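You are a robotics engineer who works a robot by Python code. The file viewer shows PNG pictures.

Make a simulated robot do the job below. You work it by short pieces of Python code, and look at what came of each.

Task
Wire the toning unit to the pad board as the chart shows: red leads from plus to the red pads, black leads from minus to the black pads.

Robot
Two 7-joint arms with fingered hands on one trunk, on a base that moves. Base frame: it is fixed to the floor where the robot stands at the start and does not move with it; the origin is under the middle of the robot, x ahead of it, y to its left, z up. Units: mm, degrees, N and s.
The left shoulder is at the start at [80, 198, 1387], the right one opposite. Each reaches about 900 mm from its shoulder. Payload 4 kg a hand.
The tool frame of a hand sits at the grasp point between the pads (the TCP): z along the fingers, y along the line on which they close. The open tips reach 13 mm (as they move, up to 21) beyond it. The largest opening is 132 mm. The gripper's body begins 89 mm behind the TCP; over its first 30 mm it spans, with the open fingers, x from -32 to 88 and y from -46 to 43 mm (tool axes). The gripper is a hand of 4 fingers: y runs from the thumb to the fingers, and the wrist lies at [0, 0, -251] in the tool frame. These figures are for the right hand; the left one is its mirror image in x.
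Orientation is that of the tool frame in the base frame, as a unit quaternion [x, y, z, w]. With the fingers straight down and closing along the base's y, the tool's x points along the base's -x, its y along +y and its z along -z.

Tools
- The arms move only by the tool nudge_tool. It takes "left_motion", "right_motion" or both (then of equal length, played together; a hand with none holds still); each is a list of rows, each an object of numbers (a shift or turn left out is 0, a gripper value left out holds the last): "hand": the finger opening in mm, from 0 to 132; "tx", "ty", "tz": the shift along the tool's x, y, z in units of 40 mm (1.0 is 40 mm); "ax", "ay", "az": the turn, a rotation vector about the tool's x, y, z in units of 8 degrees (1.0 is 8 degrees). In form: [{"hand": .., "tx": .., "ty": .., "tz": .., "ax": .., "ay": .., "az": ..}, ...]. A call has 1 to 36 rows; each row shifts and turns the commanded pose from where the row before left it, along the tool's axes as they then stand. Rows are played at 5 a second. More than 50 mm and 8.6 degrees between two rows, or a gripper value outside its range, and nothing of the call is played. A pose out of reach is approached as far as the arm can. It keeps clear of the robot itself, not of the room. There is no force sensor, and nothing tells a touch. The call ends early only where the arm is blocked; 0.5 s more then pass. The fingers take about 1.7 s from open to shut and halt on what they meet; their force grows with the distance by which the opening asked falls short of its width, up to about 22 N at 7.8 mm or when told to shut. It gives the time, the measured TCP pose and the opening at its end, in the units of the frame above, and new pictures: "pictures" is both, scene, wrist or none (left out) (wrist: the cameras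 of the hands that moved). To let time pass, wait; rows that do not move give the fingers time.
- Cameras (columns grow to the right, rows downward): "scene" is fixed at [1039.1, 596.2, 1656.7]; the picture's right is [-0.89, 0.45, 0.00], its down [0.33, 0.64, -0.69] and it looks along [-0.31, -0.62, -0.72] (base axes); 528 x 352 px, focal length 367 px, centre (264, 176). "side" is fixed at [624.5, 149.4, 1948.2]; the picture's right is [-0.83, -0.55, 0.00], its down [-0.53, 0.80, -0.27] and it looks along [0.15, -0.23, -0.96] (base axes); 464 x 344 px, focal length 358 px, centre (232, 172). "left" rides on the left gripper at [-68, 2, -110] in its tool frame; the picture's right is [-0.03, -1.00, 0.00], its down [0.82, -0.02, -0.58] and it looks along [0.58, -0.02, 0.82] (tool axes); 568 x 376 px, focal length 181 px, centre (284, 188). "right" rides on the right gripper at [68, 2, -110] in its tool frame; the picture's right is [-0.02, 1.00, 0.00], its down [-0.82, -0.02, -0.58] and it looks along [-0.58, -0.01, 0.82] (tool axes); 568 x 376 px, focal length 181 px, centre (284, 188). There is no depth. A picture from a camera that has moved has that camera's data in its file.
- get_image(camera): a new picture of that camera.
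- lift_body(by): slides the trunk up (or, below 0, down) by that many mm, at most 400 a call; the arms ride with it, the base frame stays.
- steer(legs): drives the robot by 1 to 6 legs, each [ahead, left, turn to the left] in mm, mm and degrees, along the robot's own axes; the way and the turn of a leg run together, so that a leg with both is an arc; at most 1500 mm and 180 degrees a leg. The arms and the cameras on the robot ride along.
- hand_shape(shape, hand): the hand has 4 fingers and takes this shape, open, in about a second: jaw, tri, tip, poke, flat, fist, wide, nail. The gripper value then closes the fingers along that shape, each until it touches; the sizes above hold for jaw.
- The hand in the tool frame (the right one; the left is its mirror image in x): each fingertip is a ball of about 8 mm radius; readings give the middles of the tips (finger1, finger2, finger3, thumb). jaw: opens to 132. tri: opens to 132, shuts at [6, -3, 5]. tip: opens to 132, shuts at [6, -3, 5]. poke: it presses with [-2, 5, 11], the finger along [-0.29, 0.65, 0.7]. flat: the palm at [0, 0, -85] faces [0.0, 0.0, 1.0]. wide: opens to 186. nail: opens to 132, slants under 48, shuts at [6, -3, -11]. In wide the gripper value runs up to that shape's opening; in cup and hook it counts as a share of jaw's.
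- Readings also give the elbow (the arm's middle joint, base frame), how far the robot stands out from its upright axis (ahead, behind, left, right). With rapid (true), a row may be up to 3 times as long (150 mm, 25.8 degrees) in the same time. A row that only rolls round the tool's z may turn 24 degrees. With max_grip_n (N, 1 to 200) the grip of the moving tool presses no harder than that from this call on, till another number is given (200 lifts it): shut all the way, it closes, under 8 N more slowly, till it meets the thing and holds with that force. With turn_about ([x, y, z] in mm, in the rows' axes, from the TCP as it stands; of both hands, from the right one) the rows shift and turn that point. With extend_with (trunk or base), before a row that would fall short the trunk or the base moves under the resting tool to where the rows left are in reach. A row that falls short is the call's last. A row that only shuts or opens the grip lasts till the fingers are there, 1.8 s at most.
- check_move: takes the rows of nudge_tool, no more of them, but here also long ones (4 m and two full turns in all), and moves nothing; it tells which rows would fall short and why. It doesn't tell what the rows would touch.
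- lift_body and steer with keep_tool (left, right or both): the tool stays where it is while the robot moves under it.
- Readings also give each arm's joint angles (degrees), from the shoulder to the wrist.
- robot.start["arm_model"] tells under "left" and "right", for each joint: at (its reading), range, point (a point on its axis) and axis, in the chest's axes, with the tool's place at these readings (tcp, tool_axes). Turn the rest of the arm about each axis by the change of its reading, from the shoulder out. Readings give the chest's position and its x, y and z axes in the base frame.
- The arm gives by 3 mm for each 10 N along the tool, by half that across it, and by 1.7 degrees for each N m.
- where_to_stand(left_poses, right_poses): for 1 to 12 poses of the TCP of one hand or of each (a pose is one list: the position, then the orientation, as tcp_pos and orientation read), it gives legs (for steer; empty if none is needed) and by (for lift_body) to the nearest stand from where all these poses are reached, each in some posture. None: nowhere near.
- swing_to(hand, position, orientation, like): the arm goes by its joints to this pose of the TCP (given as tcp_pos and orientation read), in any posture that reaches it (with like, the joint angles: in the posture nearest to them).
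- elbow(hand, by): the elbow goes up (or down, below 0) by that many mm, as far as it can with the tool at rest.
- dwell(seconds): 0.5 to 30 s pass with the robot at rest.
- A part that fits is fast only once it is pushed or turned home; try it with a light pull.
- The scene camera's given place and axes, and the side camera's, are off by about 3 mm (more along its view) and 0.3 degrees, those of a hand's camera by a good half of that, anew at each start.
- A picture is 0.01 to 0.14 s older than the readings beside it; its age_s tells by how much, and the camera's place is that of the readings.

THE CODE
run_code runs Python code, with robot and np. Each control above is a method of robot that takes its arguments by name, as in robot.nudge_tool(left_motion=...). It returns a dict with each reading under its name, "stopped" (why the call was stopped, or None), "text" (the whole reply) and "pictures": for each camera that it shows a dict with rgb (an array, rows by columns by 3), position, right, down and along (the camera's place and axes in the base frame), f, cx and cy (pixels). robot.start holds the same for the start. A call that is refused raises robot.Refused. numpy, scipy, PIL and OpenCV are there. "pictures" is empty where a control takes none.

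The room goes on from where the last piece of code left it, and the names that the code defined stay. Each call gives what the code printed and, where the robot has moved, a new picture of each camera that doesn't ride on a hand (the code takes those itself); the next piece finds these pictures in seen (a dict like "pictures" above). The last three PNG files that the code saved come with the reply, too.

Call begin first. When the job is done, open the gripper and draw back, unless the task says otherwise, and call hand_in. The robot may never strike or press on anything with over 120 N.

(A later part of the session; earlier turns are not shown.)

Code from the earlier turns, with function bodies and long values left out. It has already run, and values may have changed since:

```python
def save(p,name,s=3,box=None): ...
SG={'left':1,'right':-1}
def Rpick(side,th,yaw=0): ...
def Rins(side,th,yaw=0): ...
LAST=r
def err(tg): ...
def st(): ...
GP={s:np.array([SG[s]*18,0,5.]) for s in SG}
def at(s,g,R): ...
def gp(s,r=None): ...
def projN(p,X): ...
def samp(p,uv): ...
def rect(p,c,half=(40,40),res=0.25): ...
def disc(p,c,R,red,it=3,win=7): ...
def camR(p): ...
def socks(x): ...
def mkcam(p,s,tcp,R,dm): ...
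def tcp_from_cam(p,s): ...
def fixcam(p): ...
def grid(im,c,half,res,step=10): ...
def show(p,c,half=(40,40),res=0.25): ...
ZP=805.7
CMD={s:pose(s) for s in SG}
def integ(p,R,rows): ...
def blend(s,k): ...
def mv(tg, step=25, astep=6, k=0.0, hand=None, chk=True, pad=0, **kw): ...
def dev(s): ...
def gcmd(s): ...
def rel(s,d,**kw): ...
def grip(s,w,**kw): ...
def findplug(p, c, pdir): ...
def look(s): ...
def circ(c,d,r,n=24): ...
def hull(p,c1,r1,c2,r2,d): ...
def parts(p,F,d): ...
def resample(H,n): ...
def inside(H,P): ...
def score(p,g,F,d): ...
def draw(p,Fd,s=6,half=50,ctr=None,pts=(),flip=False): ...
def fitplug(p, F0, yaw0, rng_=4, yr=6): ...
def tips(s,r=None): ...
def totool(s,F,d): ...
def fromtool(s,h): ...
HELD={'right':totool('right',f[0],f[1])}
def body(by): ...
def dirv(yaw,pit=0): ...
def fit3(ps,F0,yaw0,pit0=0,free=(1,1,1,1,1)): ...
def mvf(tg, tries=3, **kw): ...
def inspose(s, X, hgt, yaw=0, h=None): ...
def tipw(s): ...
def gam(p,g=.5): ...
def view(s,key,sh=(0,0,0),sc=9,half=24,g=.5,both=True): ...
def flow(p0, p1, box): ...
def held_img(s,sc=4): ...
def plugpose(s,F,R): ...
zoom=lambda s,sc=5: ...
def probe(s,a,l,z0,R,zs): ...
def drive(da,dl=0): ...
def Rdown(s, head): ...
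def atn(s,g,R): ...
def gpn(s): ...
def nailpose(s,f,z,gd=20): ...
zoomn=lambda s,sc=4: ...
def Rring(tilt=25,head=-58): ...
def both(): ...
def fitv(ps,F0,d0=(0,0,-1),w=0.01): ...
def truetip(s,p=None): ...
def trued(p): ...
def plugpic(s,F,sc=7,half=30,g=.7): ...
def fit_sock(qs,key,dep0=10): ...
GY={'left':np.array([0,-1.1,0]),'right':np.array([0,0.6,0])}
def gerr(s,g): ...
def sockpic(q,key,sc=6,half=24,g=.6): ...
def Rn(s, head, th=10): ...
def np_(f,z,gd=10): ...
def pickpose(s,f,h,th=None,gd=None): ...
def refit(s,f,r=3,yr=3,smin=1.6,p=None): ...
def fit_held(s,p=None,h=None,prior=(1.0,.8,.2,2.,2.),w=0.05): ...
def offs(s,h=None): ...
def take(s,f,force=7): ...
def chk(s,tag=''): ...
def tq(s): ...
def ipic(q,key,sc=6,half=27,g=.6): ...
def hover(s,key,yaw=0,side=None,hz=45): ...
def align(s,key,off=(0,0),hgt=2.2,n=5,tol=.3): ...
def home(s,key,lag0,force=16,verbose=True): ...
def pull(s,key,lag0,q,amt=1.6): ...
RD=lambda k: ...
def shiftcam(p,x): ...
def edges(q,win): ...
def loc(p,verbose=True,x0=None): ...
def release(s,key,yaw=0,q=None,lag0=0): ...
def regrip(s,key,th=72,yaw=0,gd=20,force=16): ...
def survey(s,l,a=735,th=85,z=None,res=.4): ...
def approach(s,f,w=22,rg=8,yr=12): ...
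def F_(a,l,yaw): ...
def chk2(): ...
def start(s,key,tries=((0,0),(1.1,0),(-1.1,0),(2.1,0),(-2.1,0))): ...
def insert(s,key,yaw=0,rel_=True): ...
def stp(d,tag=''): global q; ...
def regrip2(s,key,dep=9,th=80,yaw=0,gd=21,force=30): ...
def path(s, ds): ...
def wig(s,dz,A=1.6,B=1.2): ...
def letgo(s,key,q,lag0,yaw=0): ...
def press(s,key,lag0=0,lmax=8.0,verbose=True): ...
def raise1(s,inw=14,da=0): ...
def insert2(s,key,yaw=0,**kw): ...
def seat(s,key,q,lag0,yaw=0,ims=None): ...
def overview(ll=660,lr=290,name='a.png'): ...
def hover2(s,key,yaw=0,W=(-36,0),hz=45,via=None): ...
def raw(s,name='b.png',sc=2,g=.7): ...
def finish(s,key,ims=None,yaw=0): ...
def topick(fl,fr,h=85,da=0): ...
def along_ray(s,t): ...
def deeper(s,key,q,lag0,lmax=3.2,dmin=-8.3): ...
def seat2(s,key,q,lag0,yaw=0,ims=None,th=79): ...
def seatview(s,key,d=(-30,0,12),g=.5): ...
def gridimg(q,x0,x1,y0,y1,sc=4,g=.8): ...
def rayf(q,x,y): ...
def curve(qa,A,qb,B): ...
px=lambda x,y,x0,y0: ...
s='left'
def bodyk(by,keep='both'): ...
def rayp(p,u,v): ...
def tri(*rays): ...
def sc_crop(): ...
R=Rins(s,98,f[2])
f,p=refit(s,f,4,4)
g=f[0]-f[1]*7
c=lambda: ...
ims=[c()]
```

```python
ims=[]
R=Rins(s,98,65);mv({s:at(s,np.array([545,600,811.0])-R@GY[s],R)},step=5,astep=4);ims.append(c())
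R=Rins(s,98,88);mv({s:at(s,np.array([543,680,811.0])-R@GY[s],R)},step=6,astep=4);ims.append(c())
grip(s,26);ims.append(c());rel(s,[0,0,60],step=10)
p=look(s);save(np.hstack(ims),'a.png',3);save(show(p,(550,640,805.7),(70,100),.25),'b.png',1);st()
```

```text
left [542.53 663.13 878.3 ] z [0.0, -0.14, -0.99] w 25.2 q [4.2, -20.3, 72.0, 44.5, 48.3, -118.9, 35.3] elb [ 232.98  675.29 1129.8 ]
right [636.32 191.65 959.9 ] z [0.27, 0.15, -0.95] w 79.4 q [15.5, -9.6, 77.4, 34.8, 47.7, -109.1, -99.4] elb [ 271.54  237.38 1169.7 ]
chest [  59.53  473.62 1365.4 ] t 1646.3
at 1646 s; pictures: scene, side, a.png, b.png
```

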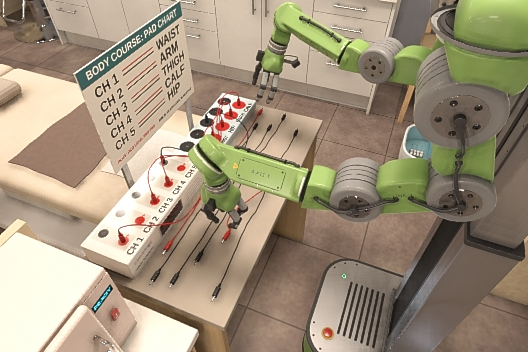

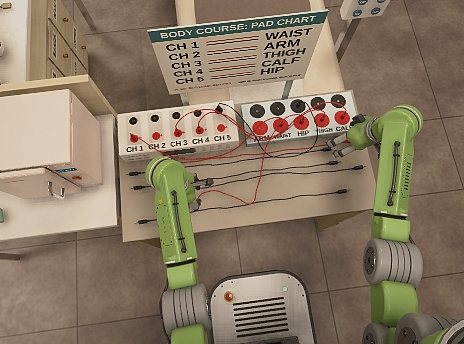

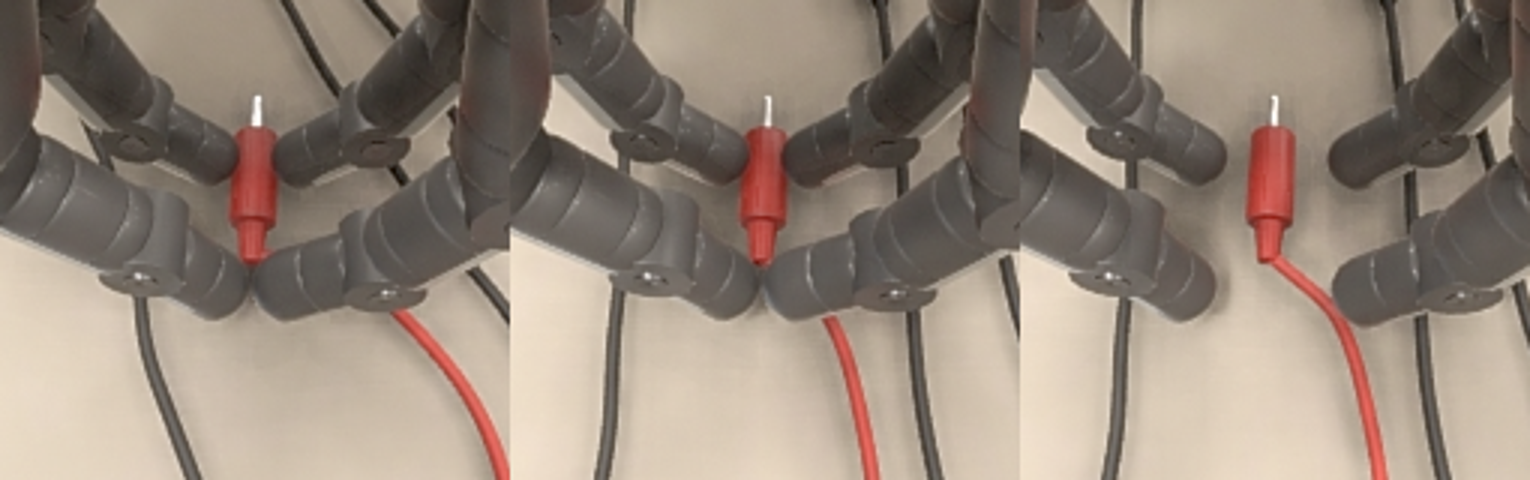

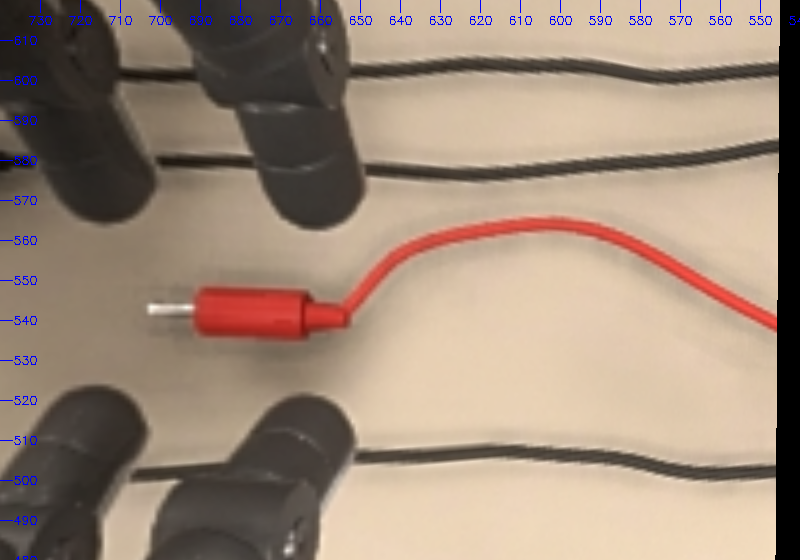

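```python
mvf({s:at(s,[570,690,950],Rins(s,80,0))},step=20,astep=7,k=.3)
body(-50)
fl=F_(542,690,88)
mvf({s:at(s,[560,680,930],Rins(s,85,-60))},step=20,astep=7,k=.3)
fl,p=approach(s,fl,w=22)
i1=take(s,fl);save(i1,'a.png',1.3);st()
```

```text
fit [542.97 690.3 ] 87.7 score 3.9 dev [-0.65  0.55 -0.26]
  fit [543.67 691.36] 87.1 score 4.1 dev [-0.92 -1.07  0.62]
  fit [543.7  690.98] 86.9 score 4.0 dev [-0.34  0.3  -0.66]
  fit [543.4 690.7] 86.8 score 4.3 dev [ 0.15 -0.5   1.04]
  l shift -0.29
  grip 0.0 [[18.5, 13.4, 5.0], [17.8, -14.6, 4.8]]
  before off-axis 2.6 gd 21.2 pitch 18.0 yaw -0.1 
  after  off-axis 3.3 gd 21.0 pitch 19.1 yaw 0.6 3.2 [[18.6, 12.1, 4.2], [17.8, -12.2, 5.1]]
left [541.92 668.83 838.4 ] z [0.05, 0.95, -0.31] w 0.0 q [-31.5, 15.1, 26.3, 29.6, -7.5, -141.0, -96.6] elb [ 293.07  574.16 1048.9 ]
right [635.46 191.73 910.  ] z [0.27, 0.15, -0.95] w 79.4 q [15.5, -9.2, 75.7, 36.8, 48.2, -109.9, -98.8] elb [ 272.78  236.97 1115.7 ]
chest [  60.68  473.28 1314.9 ] t 1663.1
at 1663 s; pictures: scene, side, a.png
```

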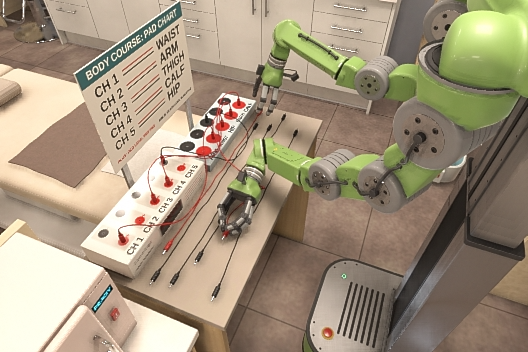

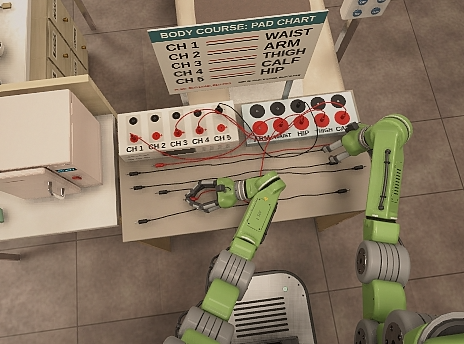

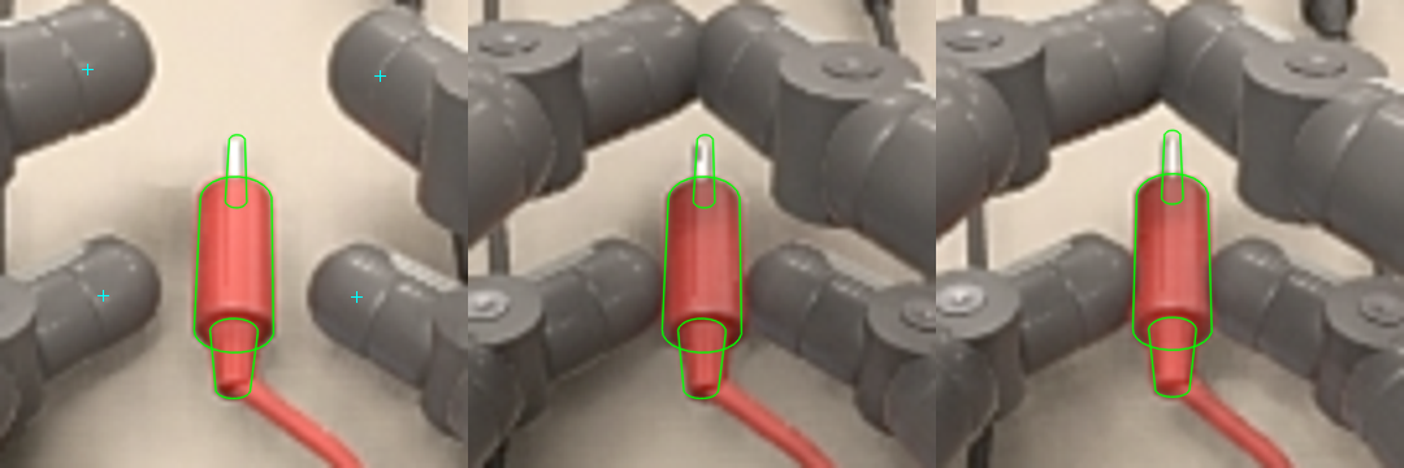

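```python
mvf({'right':at('right',[640,200,965],Rins('right',72))},step=16,k=.3)
raise1(s,10)
mvf({s:at(s,[570,640,930],Rpick(s,28))},step=14,astep=5,k=.3)
mvf({s:at(s,[635,590,975],Rins(s,72))},step=14,astep=5,k=.3)
p,h,sc_=chk(s,s)
if sc_>2.2 and np.linalg.norm(h[0]-HELD[s][0])<2: HELD[s]=h
key='U5r'
i0=hover2(s,key,W=(-34,0),hz=35,via=[(-15,0,7)]);raw(s)
q,lag0=start(s,key);i1=ipic(q,key,5,32)
q=deeper(s,key,q,lag0);i2=ipic(q,key,5,32)
save(np.hstack([i0,i1,i2]),'a.png',1.5)
```

```text
left off-axis 3.0 gd 21.2 pitch 17.5 yaw 0.2 score 5.4 w 0.0 [ 12.1 -12.2] t 1672.6
hover off-axis 3.1 gd 21.3 pitch 16.2 yaw 0.6 score 3.1 w 0.0 [ 12.1 -12.2] t 1675.4
  aligned [-0.45  0.56  2.34] lag [-0.93 -0.22  0.75] 4
  start (0, 0) [(-0.8, 0.2), (-1.8, 0.8), (-2.2, 1.9), (-4.8, 1.0)]
  in hand now off-axis 4.2 gd 21.4 pitch 13.8 yaw 1.1 change [ 1.1 -0.1 -0.  -0.5  2.4]
  deeper -5.5/1.5/g24 | -6.3/1.9/g24 | -6.9/2.4/g24 | -9.2/1.3/g24
at 1683 s; pictures: scene, side, b.png, a.png
```

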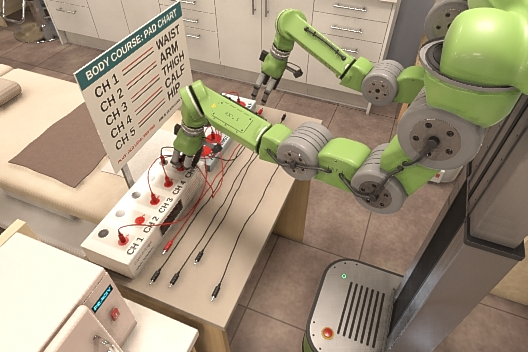

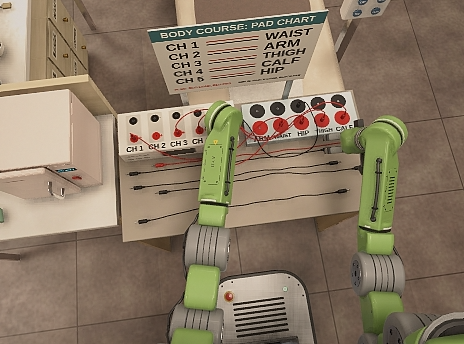

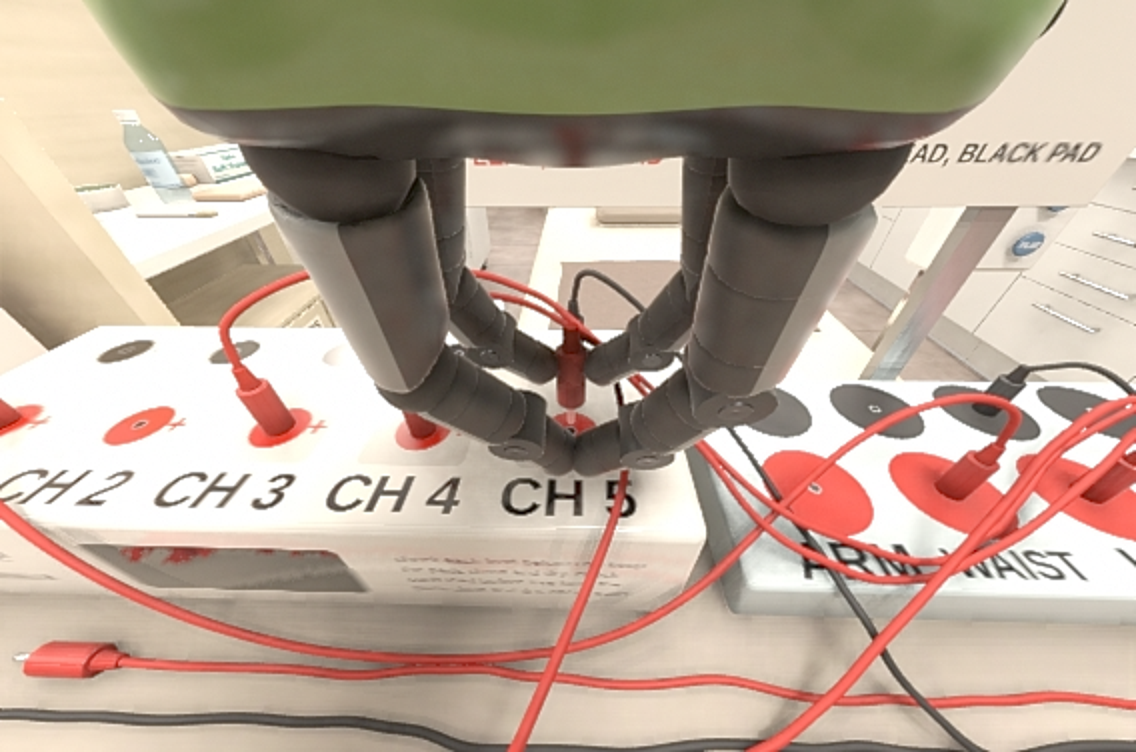

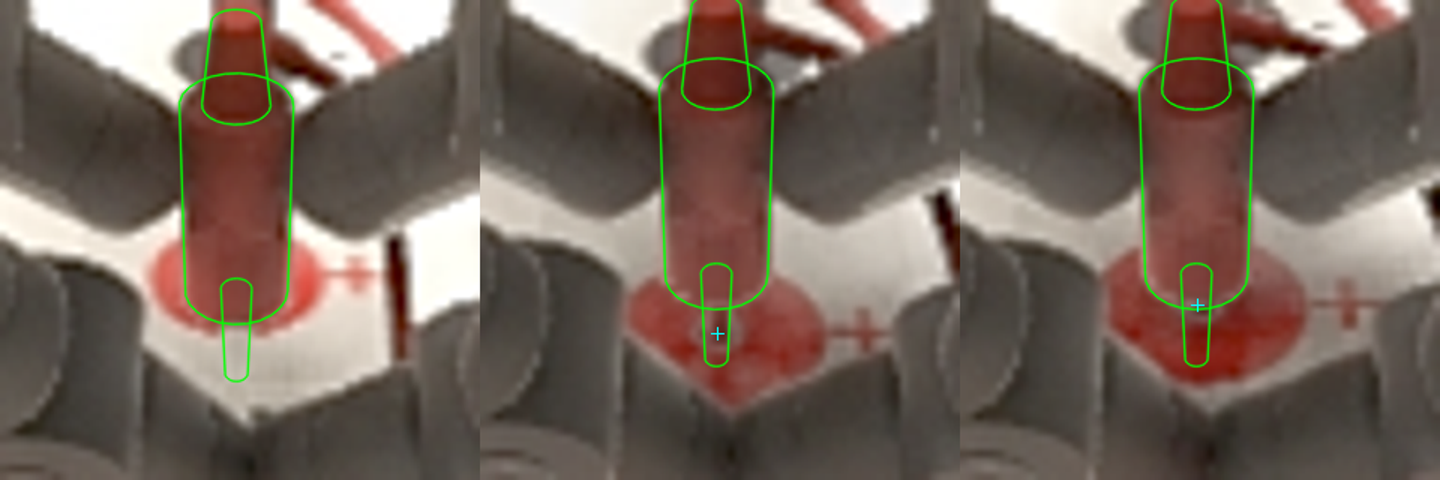

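```python
i=seat2(s,key,q,lag0);save(i,'a.png',1.5);raw(s)
```

```text
seat U5r [8.32 2.23 2.14] [ 6.02  2.19 -4.57]
  regrip err [-0.56 -0.84 -0.09] lag0 [-0.04  0.68 -0.  ]
  press p -7.1/0.9/x1.0 | p -7.4/2.5/x1.4 | p -7.8/3.4/x1.8 | w -8.6/4.0/x1.4 | w -9.0/4.8/x1.2 | w -9.5/5.6/x1.0 | w -10.0/6.0/x1.2 | w -10.5/6.5/x1.3 | w -10.9/7.1/x0.9 | w -12.1/6.9/x1.2 | w -13.2/6.8/x1.1 | w -14.3/6.7/x0.9 | w -14.9/7.1/x0.8 | w -15.0/8.0/x0.9 | w -15.2/8.7/x1.0
  seat U5r [13.38  0.13 -2.37] [14.62 -0.18 -0.02]
U5r depth 14.0
at 1726 s; pictures: scene, side, a.png, b.png
```

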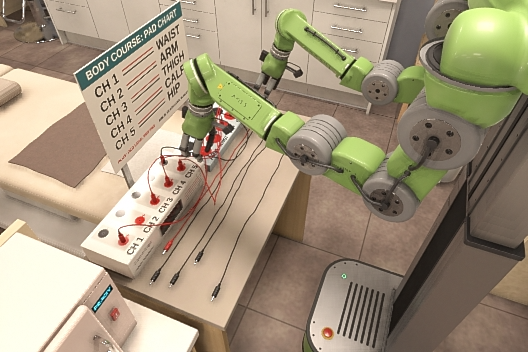

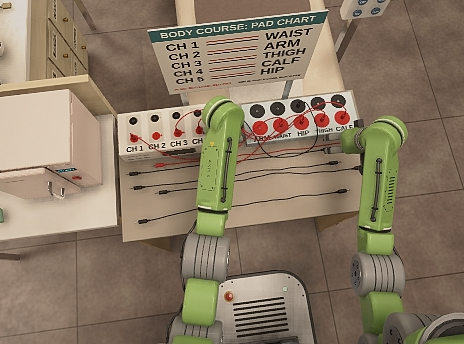

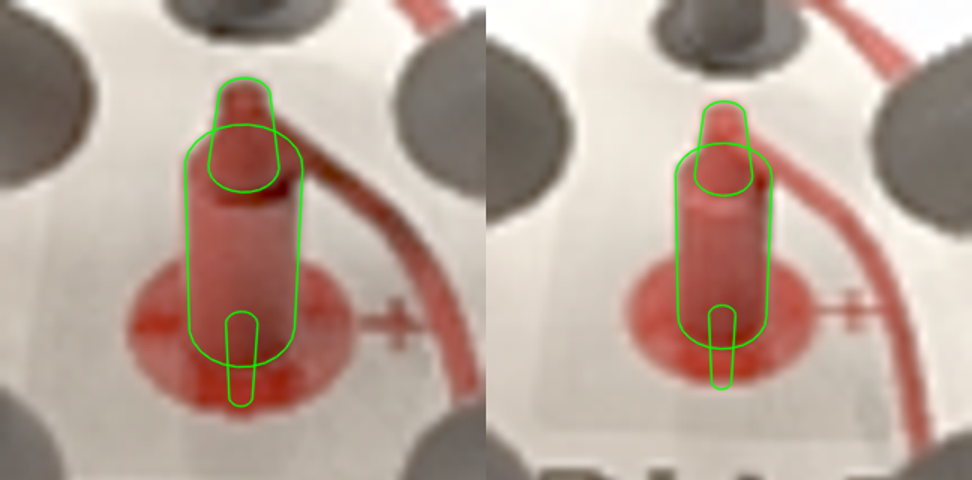

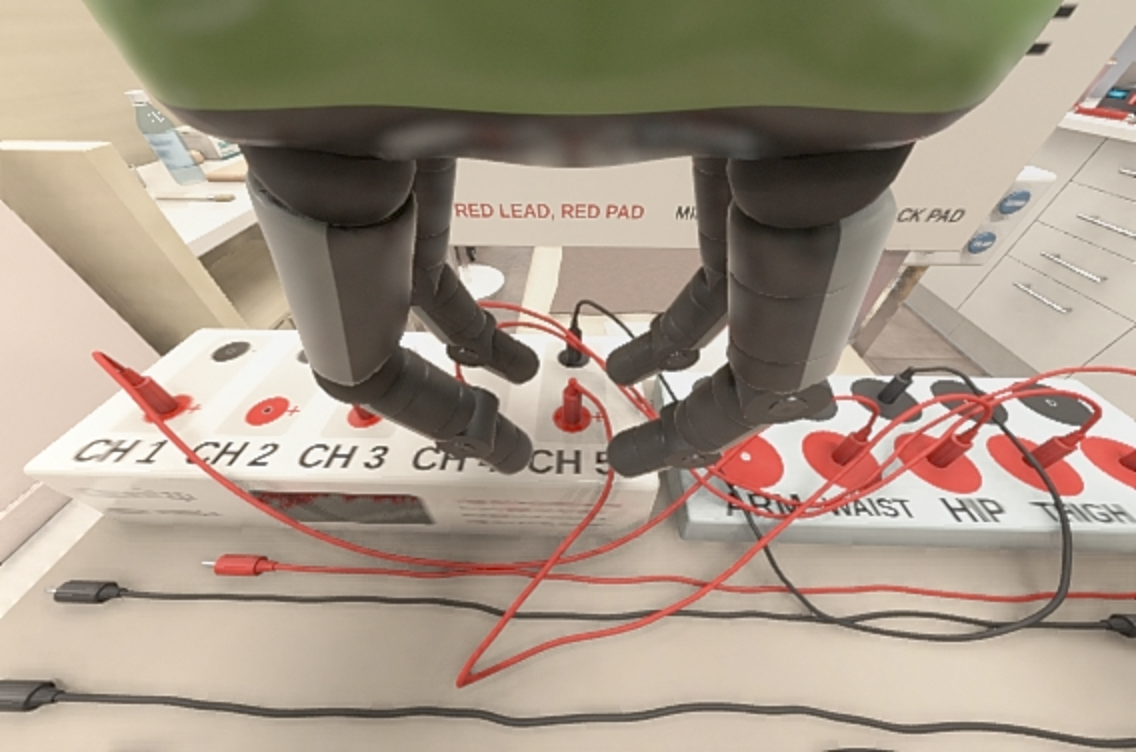

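```python
s='left';R=Rins(s,88)
mvf({s:at(s,[660,600,990],Rins(s,80))},step=16,k=.3)
mvf({s:at(s,[660,770,960],R)},step=20,k=.3,hand=60)
mvf({s:at(s,[655,770,880],R)},step=16,k=.3)
q=tq(s);print(q['lag']);save(show(q,(645,780,804),(70,100),.25),'a.png',1)
f=fitplug(q,np.array([673,783,ZP]),90,5,6);print(f)
```

```text
[-1.41 -0.28  0.54]
(array([673.8 , 780.85, 805.7 ]), array([-0.01,  1.  ,  0.  ]), np.float64(90.6298439825328), np.float64(2.859226446423457))
at 1732 s; pictures: scene, side, a.png
```

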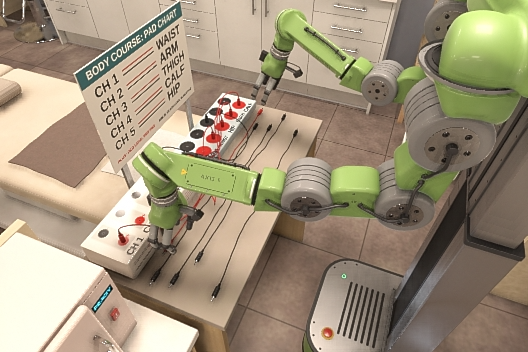

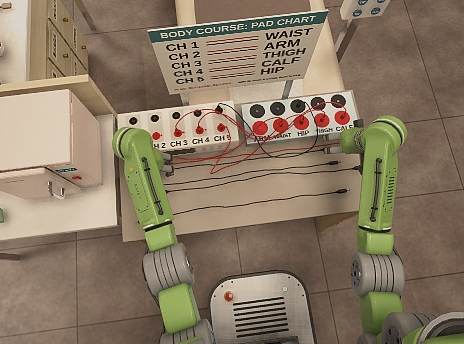

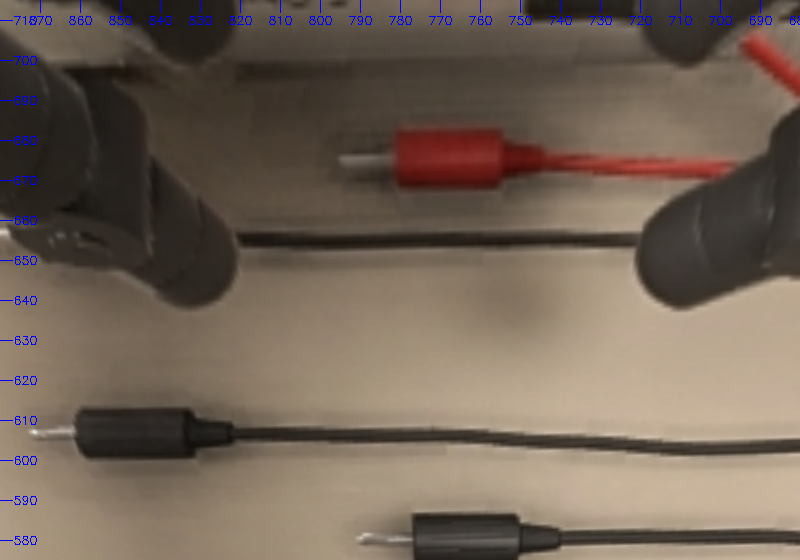

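```python
grip(s,2,max_grip_n=5);lag=q['lag']
T=lambda a,l,z,R:at(s,np.array([a,l,z])-lag-R@GY[s],R)
R=Rins(s,88.5)
mv({s:T(680,767,850,R)},step=10);mv({s:T(684,767,822,R)},step=7);print(dev(s));ims=[c()]
mv({s:T(684.5,767,812,R)},step=3);print(dev(s));ims.append(c())
mv({s:T(665,767,812,R)},step=4);print(dev(s));ims.append(c())
R=Rins(s,88.5,-8)
mv({s:T(640,767,812,R)},step=4);print(dev(s));ims.append(c())
save(np.hstack(ims),'a.png',2.8)
```

```text
[-0.79  0.53  0.21  0.16  0.31 -0.03]
[-1.15  0.54 -0.49  0.16  0.31  0.08]
[ 0.17  2.03 -0.89  0.41  0.05  0.08]
[-1.94  0.65  1.01  0.    0.06  0.13]
at 1742 s; pictures: scene, side, a.png
```

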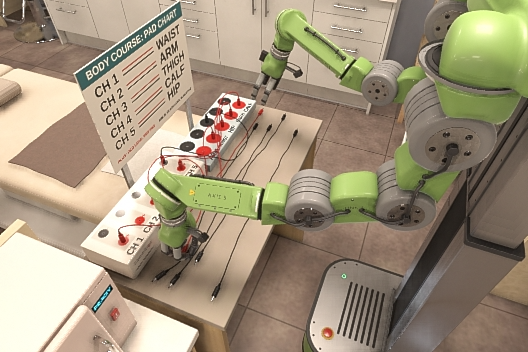

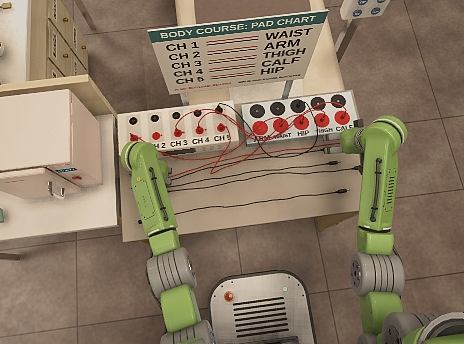

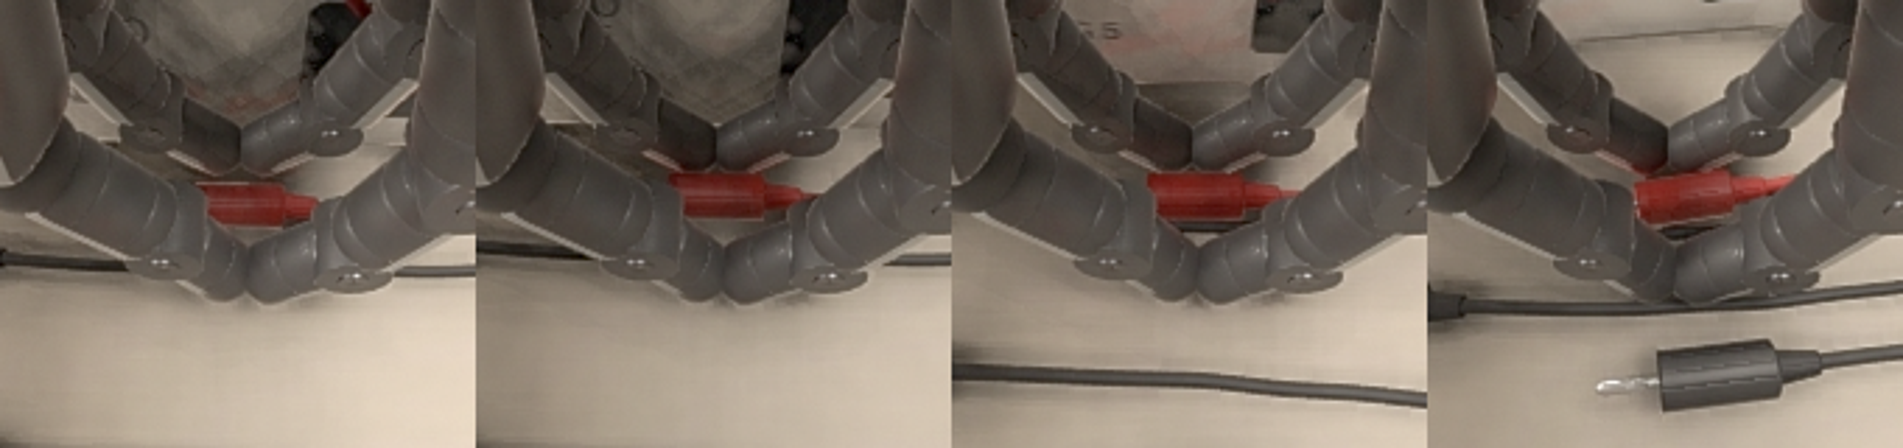

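```python
ims=[]
mv({s:T(630,766,812,R)},step=4);ims.append(c())
R=Rins(s,89.5,-8)
mv({s:T(661,763,812.3,R)},step=4);ims.append(c());print(dev(s))
mv({s:T(657,764,814,R)},step=4);mv({s:T(652,765,875,R)},step=10)
grip(s,70);q=look(s)
save(np.hstack(ims),'b.png',2.8);save(show(q,(630,780,804),(70,110),.25),'a.png',1)
```

```text
[-1.58  1.13  0.49  0.08  0.13  0.28]
at 1752 s; pictures: scene, side, b.png, a.png
```

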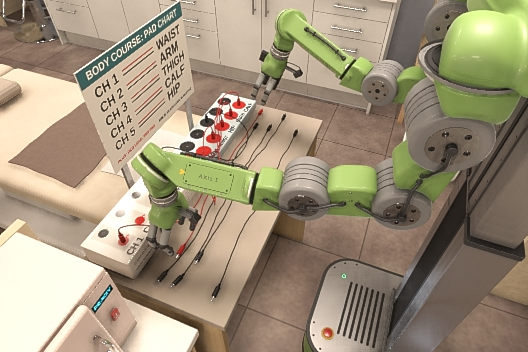

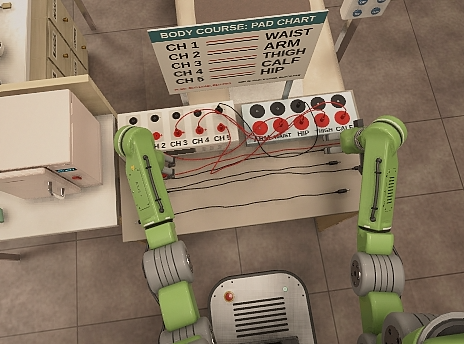

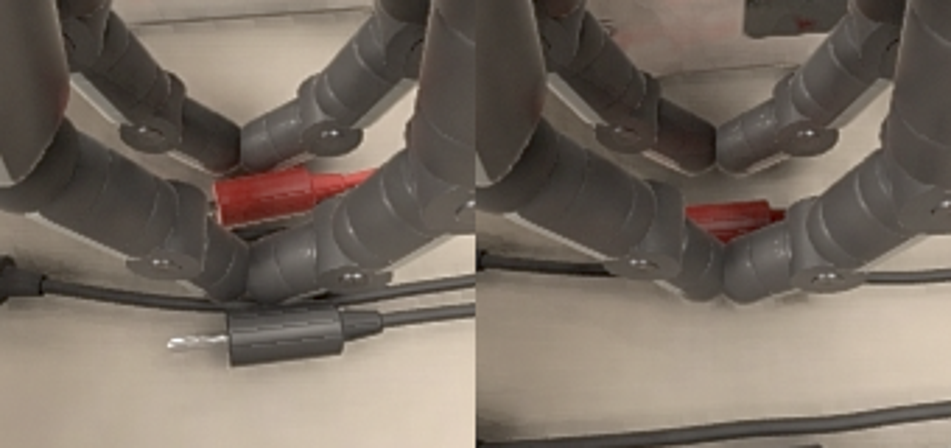

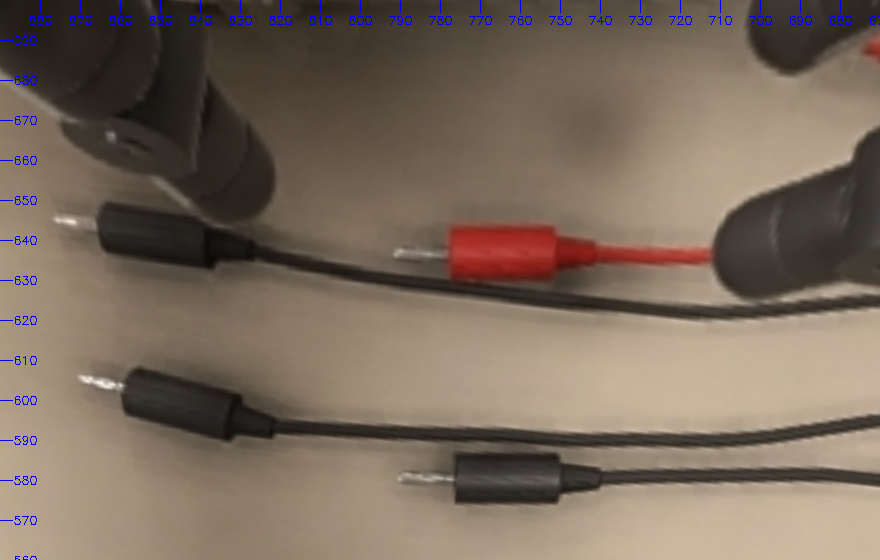

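```python
mvf({'left':at('left',[620,750,960],Rins('left',80))},step=16,k=.3)
s='right';R=Rins(s,86)
mvf({s:at(s,[655,115,930],R)},step=20,k=.3,hand=70)
mvf({s:at(s,[655,115,880],R)},step=16,k=.3)
q=tq(s);print(q['lag']);save(show(q,(635,150,804),(80,110),.25),'a.png',1)
f=fitplug(q,np.array([671,101,ZP]),-90,6,6);print(f)
```

```text
[-0.04  0.47  0.02]
(array([664.29,  91.29, 805.7 ]), array([-0., -1.,  0.]), np.float64(-90.17863984767843), np.float64(1.2597385030829018))
at 1756 s; pictures: scene, side, a.png
```

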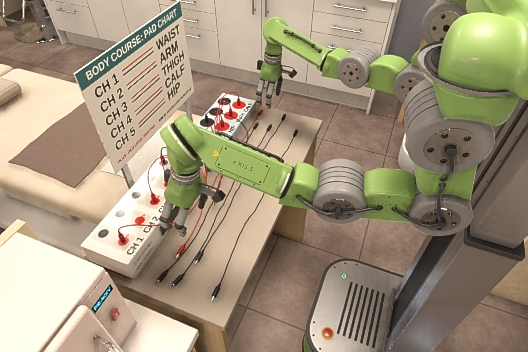

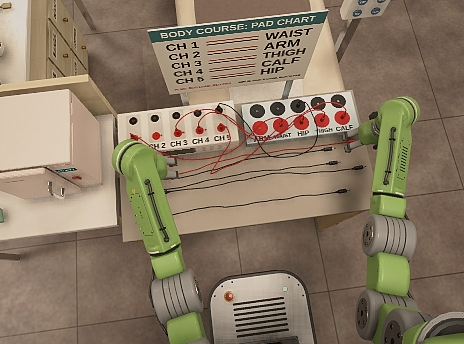

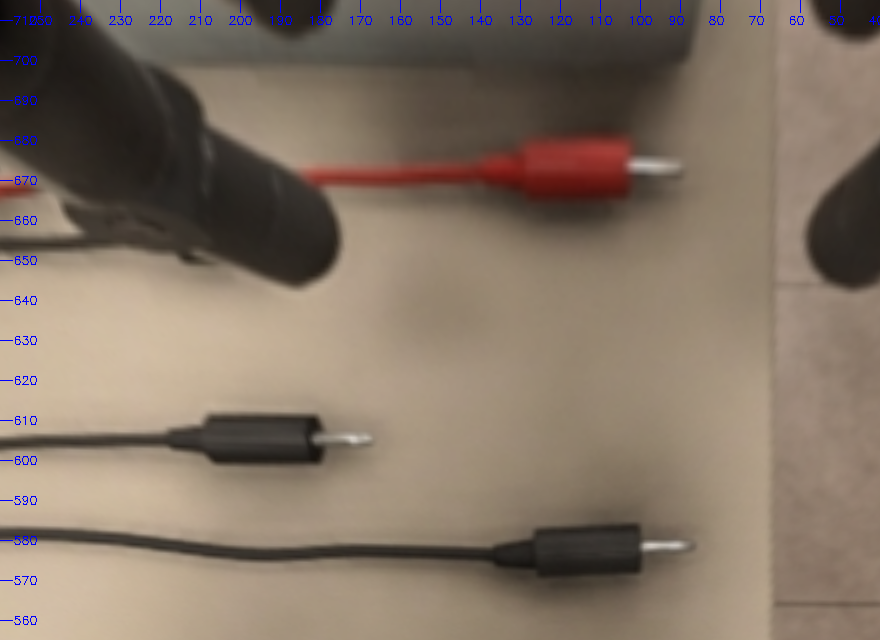

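```python
grip(s,2,max_grip_n=5);lag=q['lag']
R=Rins(s,86)
mv({s:T(680,117,850,R)},step=10);mv({s:T(683,117,823,R)},step=7);print(dev(s));ims=[c()]
mv({s:T(684,117,812,R)},step=3);print(dev(s));ims.append(c())
R=Rins(s,87,6)
mv({s:T(647,119,812,R)},step=4);print(dev(s));ims.append(c())
mv({s:T(650,119,816,R)},step=4);mv({s:T(650,130,875,R)},step=10);grip(s,90);q=look(s)
save(np.hstack(ims),'b.png',2.8);save(show(q,(635,150,804),(70,110),.25),'a.png',1)
```

```text
[ 0.1  -0.61 -0.31  0.19 -0.32  0.29]
[-0.3  -0.07  0.99  0.19 -0.32  0.29]
[-1.29 -0.47 -0.23 -0.22 -0.19  0.29]
at 1769 s; pictures: scene, side, b.png, a.png
```

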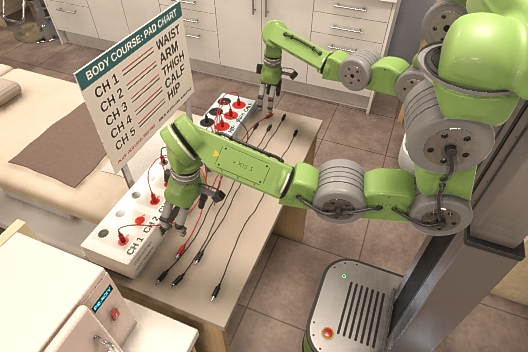

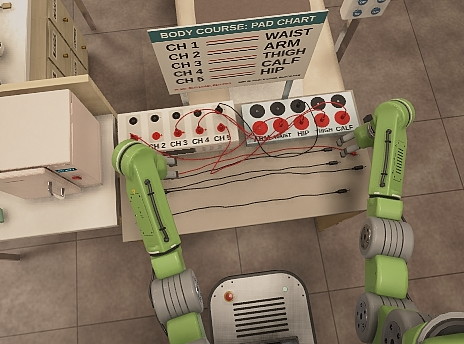

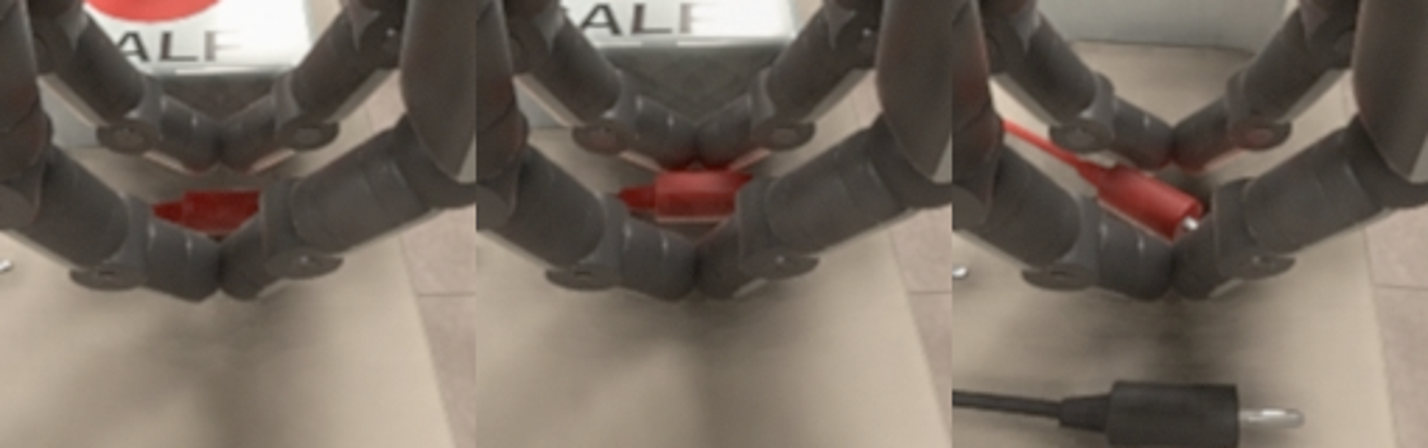

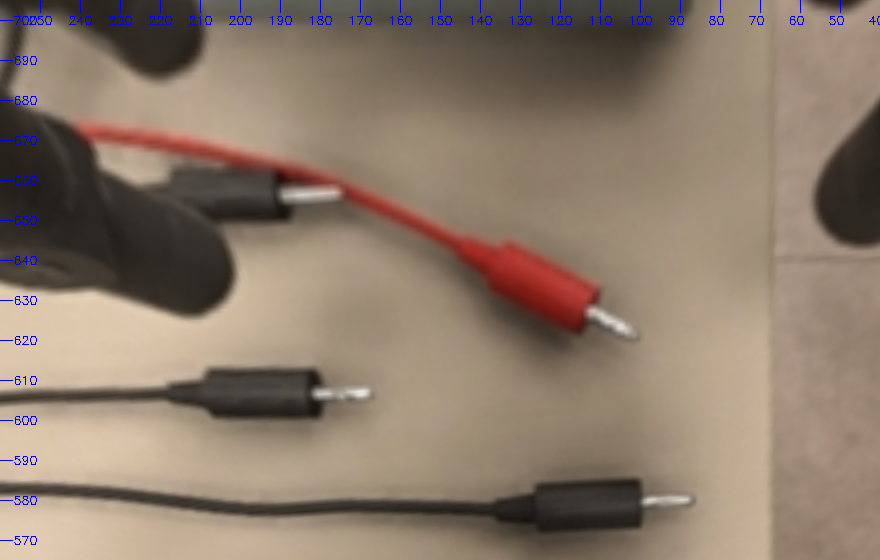

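```python
f=fitplug(q,np.array([627,112,ZP]),-118,4,6);print(f)
GN={k:GP[k]*[-1,1,1] for k in GP};print(GP,GY)
atN=lambda s,g,R:(np.array(g,float)-R@(GN[s]+GY[s]),R)
g=f[0]-f[1]*10;R=Rins(s,83,f[2]+180);grip(s,24)
mvf({s:atN(s,np.r_[g[:2],870],R)},step=14,astep=6,k=.4)
mv({s:atN(s,np.r_[g[:2],826],R)},step=10,k=.4)
f,p=refit(s,f,4,4);g=f[0]-f[1]*10
mv({s:atN(s,np.r_[g[:2],809.5],R)},step=4)
c2=lambda:gam(look(s),.7)['rgb'][::-1,::-1][150:310,200:370]
ims=[c2()];print(dev(s))
grip(s,4,max_grip_n=5);ims.append(c2());print(LAST[s+'_fingertips'])
R=Rins(s,83,104);mv({s:atN(s,[633,116,810],R)},step=3,astep=4);ims.append(c2())
grip(s,22);ims.append(c2());rel(s,[0,0,60],step=10);grip(s,80)
p=look(s);save(np.hstack(ims),'b.png',2.8);save(show(p,(635,150,804),(70,110),.25),'a.png',1)
```

```text
(array([626.33, 112.67, 805.7 ]), array([-0.45, -0.89,  0.  ]), np.float64(-116.94211315484503), np.float64(2.0322484626935102))
{'left': array([18.,  0.,  5.]), 'right': array([-18.,   0.,   5.])} {'left': array([ 0. , -1.1,  0. ]), 'right': array([0. , 0.6, 0. ])}
  fit [625.14 113.59] -118.5 score 1.7 dev [-0.79 -0.05  0.39]
[-0.84 -1.13 -0.66  0.07  0.03 -0.02]
[[17.1, 14.2, 4.7], [-17.8, 14.2, 5.9], [-17.6, -14.3, 5.3], [17.6, -11.6, 4.6]]
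at 1785 s; pictures: scene, side, b.png, a.png
```

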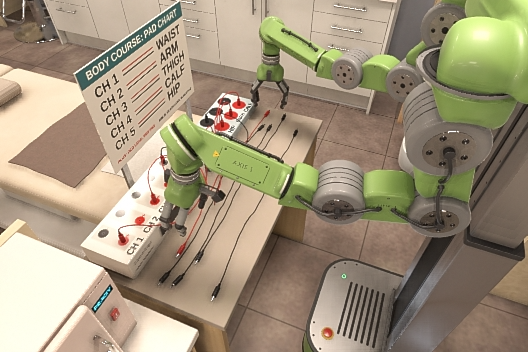

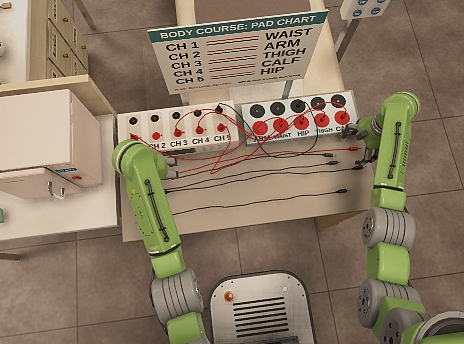

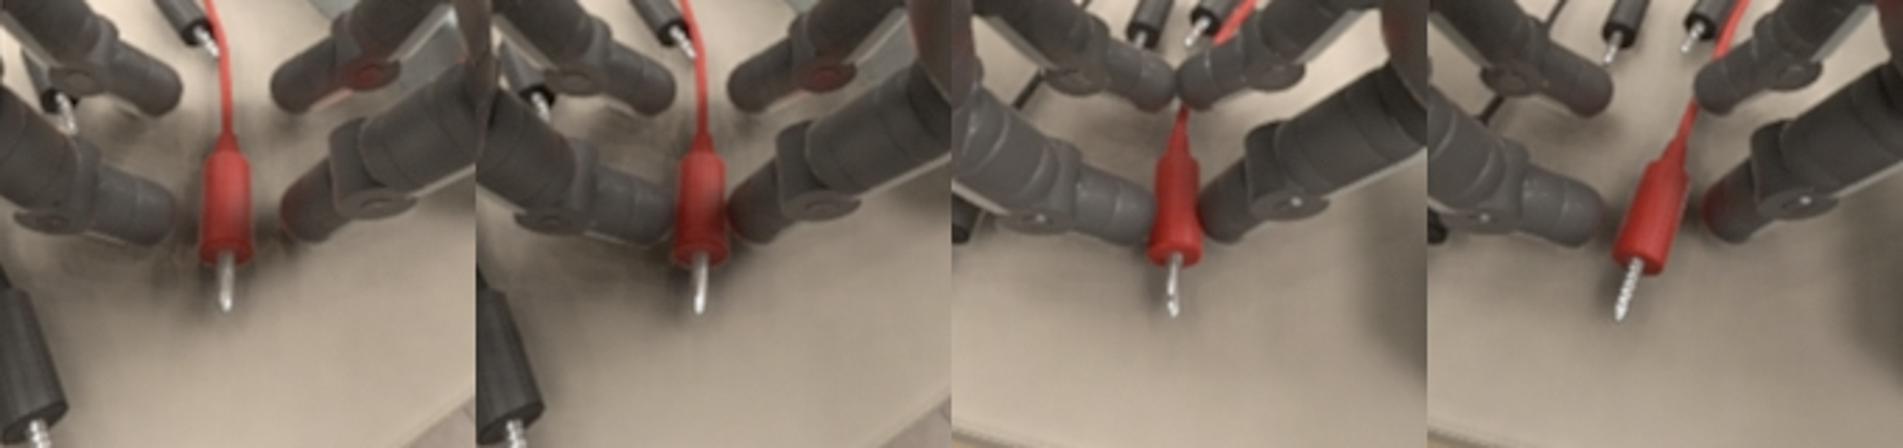

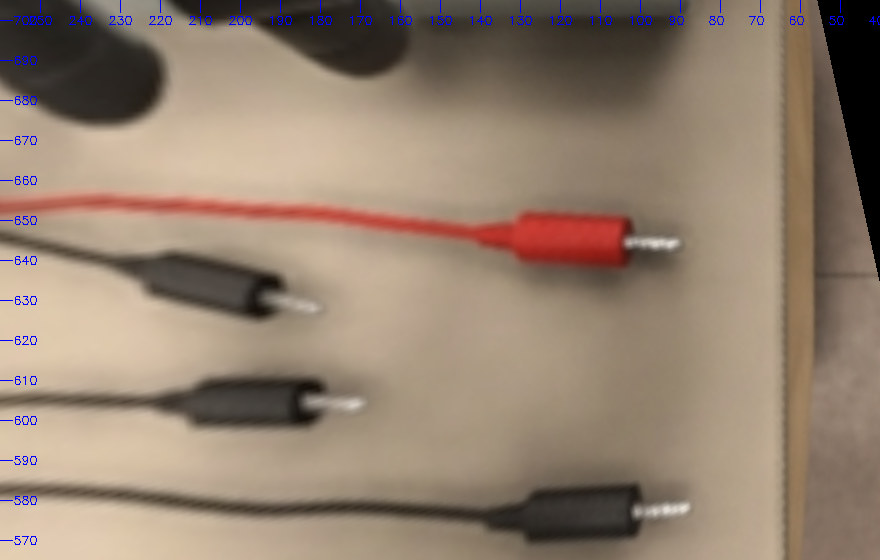

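```python
fl=F_(637,777,90);fr=F_(644,103,-92)
rel('right',[-15,0,50],step=16)
mvf({'right':at('right',[620,140,930],Rins('right',85,80)),'left':at('left',[610,750,960],Rins('left',80,-40))},step=20,astep=7,k=.3,hand=34)
mvf({'right':pickpose('right',F_(632,103,-90),95,th=50),'left':pickpose('left',F_(630,777,90),95,th=55)},step=20,astep=6,k=.3)
s='left';fl,p=approach(s,fl,w=34)
save(draw(gam(p,.7),[fl[:2]],6,60,pts=tips(s)),'a.png',1.2);print(dev(s))
```

```text
fit [635.17 777.03] 91.3 score 3.0 dev [ 1.36 -0.86  0.7 ]
Traceback (most recent call last):
  File "code175", line 6, in <module>
    s='left';fl,p=approach(s,fl,w=34)
                  ~~~~~~~~^^^^^^^^^^^
  File "code94", line 7, in approach
    mv({s:pickpose(s,f,13)},step=8,astep=3,k=.4)
    ~~^^^^^^^^^^^^^^^^^^^^^^^^^^^^^^^^^^^^^^^^^^
  File "code14", line 20, in mv
    if 'every row' not in c: raise RuntimeError(c)
                             ^^^^^^^^^^^^^^^^^^^^^
RuntimeError: left hand would fall short: row 3 (row 3: the arm is stretched; short by 5.0 mm and 2.0 degrees; the last pose is in reach with the trunk moved by -150.0 mm; with extend_with the robot looks for a place from which the rows are in reach)
left fingertips at the last pose, as now bent (base frame): [[977.0, 43.0, 855.0], [969.0, 36.0, 821.0], [1003.0, -1.0, 821.0], [1012.0, 7.0, 855.0]]
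at 1794 s; pictures: scene, side
```

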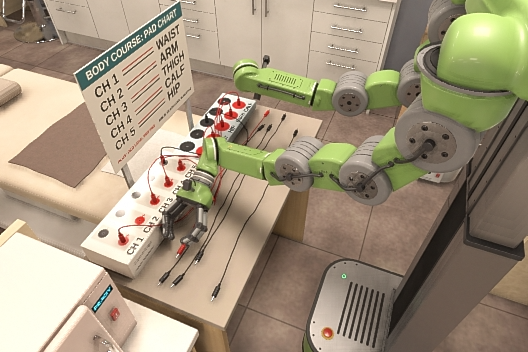

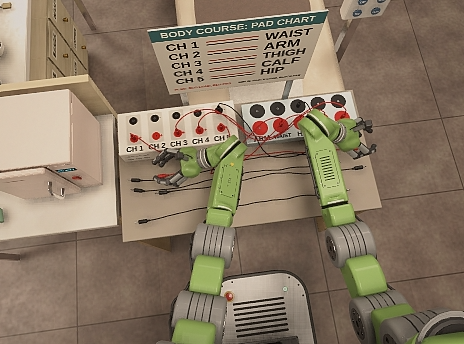

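```python
def lower(by):
    mvf({k:(CMD[k][0]+[0,0,by],CMD[k][1]) for k in SG},step=14);body(-by);st()
lower(45)
fl,p=refit(s,F_(636,777,90),4,4)
mv({s:pickpose(s,fl,13)},step=8,astep=3,k=.4);fl,p=refit(s,fl,3,3)
save(draw(gam(p,.7),[fl[:2]],6,60,pts=tips(s)),'a.png',1.2);print(dev(s))
```

```text
left [637.31 759.21 860.6 ] z [0.0, 0.91, -0.42] w 32.9 q [-15.5, 20.7, 34.2, 27.3, -18.6, -125.1, -121.9] elb [ 345.46  610.65 1045.8 ]
right [633.07 117.49 920.4 ] z [-0.0, -0.77, -0.64] w 34.6 q [-4.1, 8.9, 51.4, 42.4, -6.6, -126.1, -142.8] elb [ 325.3   289.62 1050.7 ]
chest [  60.02  472.66 1269.3 ] t 1796.1
  fit [636.76 777.85] 90.8 score 3.0 dev [0. 0. 0.]
  fit [636.08 778.89] 90.3 score 3.1 dev [-0.44 -0.76 -0.94]
[-0.44 -0.76 -0.94  0.17  0.12  0.18]
at 1797 s; pictures: scene, side, a.png
```

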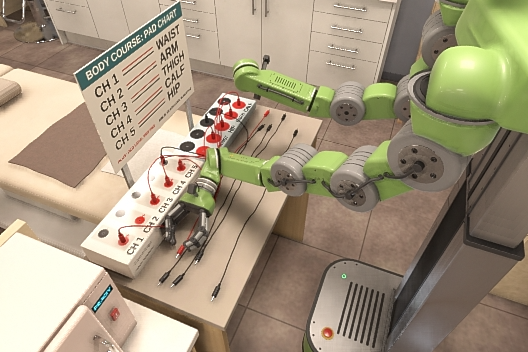

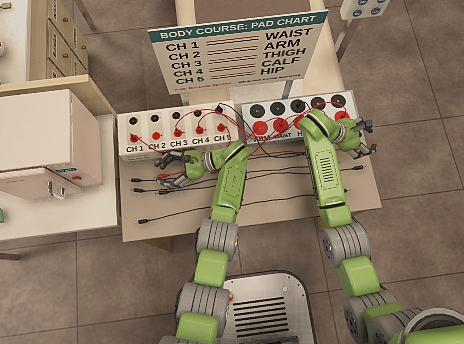

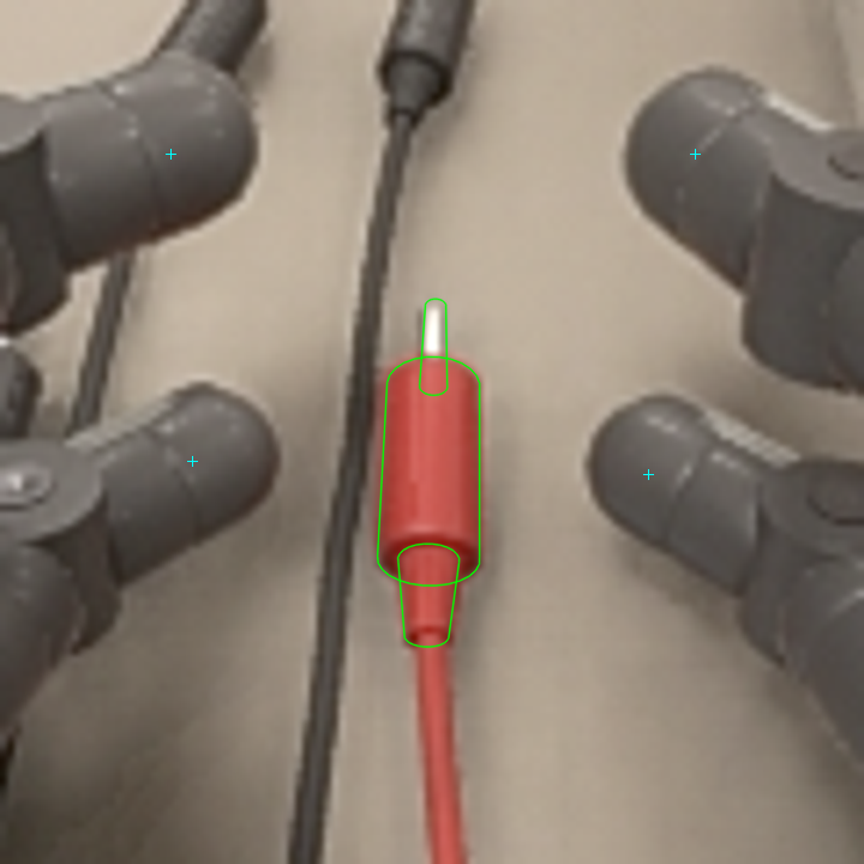

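```python
i1=take(s,fl);p=look(s);save(i1,'a.png',1.6);print(dev(s))
```

```text
fit [636.26 778.88] 90.6 score 2.9 dev [-0.35 -1.64 -1.36]
  fit [635.69 778.  ] 91.2 score 2.9 dev [ 0.32 -1.14  0.74]
  l shift -0.88
  grip 0.0 [[18.3, 14.6, 5.6], [17.9, -14.7, 5.3]]
  before off-axis 2.6 gd 20.6 pitch 18.0 yaw 0.6 
  after  off-axis 2.3 gd 20.6 pitch 18.2 yaw -4.5 1.2 [[18.8, 11.2, 6.3], [18.2, -11.9, 5.4]]
[-0.37 -0.38 -1.66  0.24  0.2  -0.15]
at 1804 s; pictures: scene, side, a.png
```

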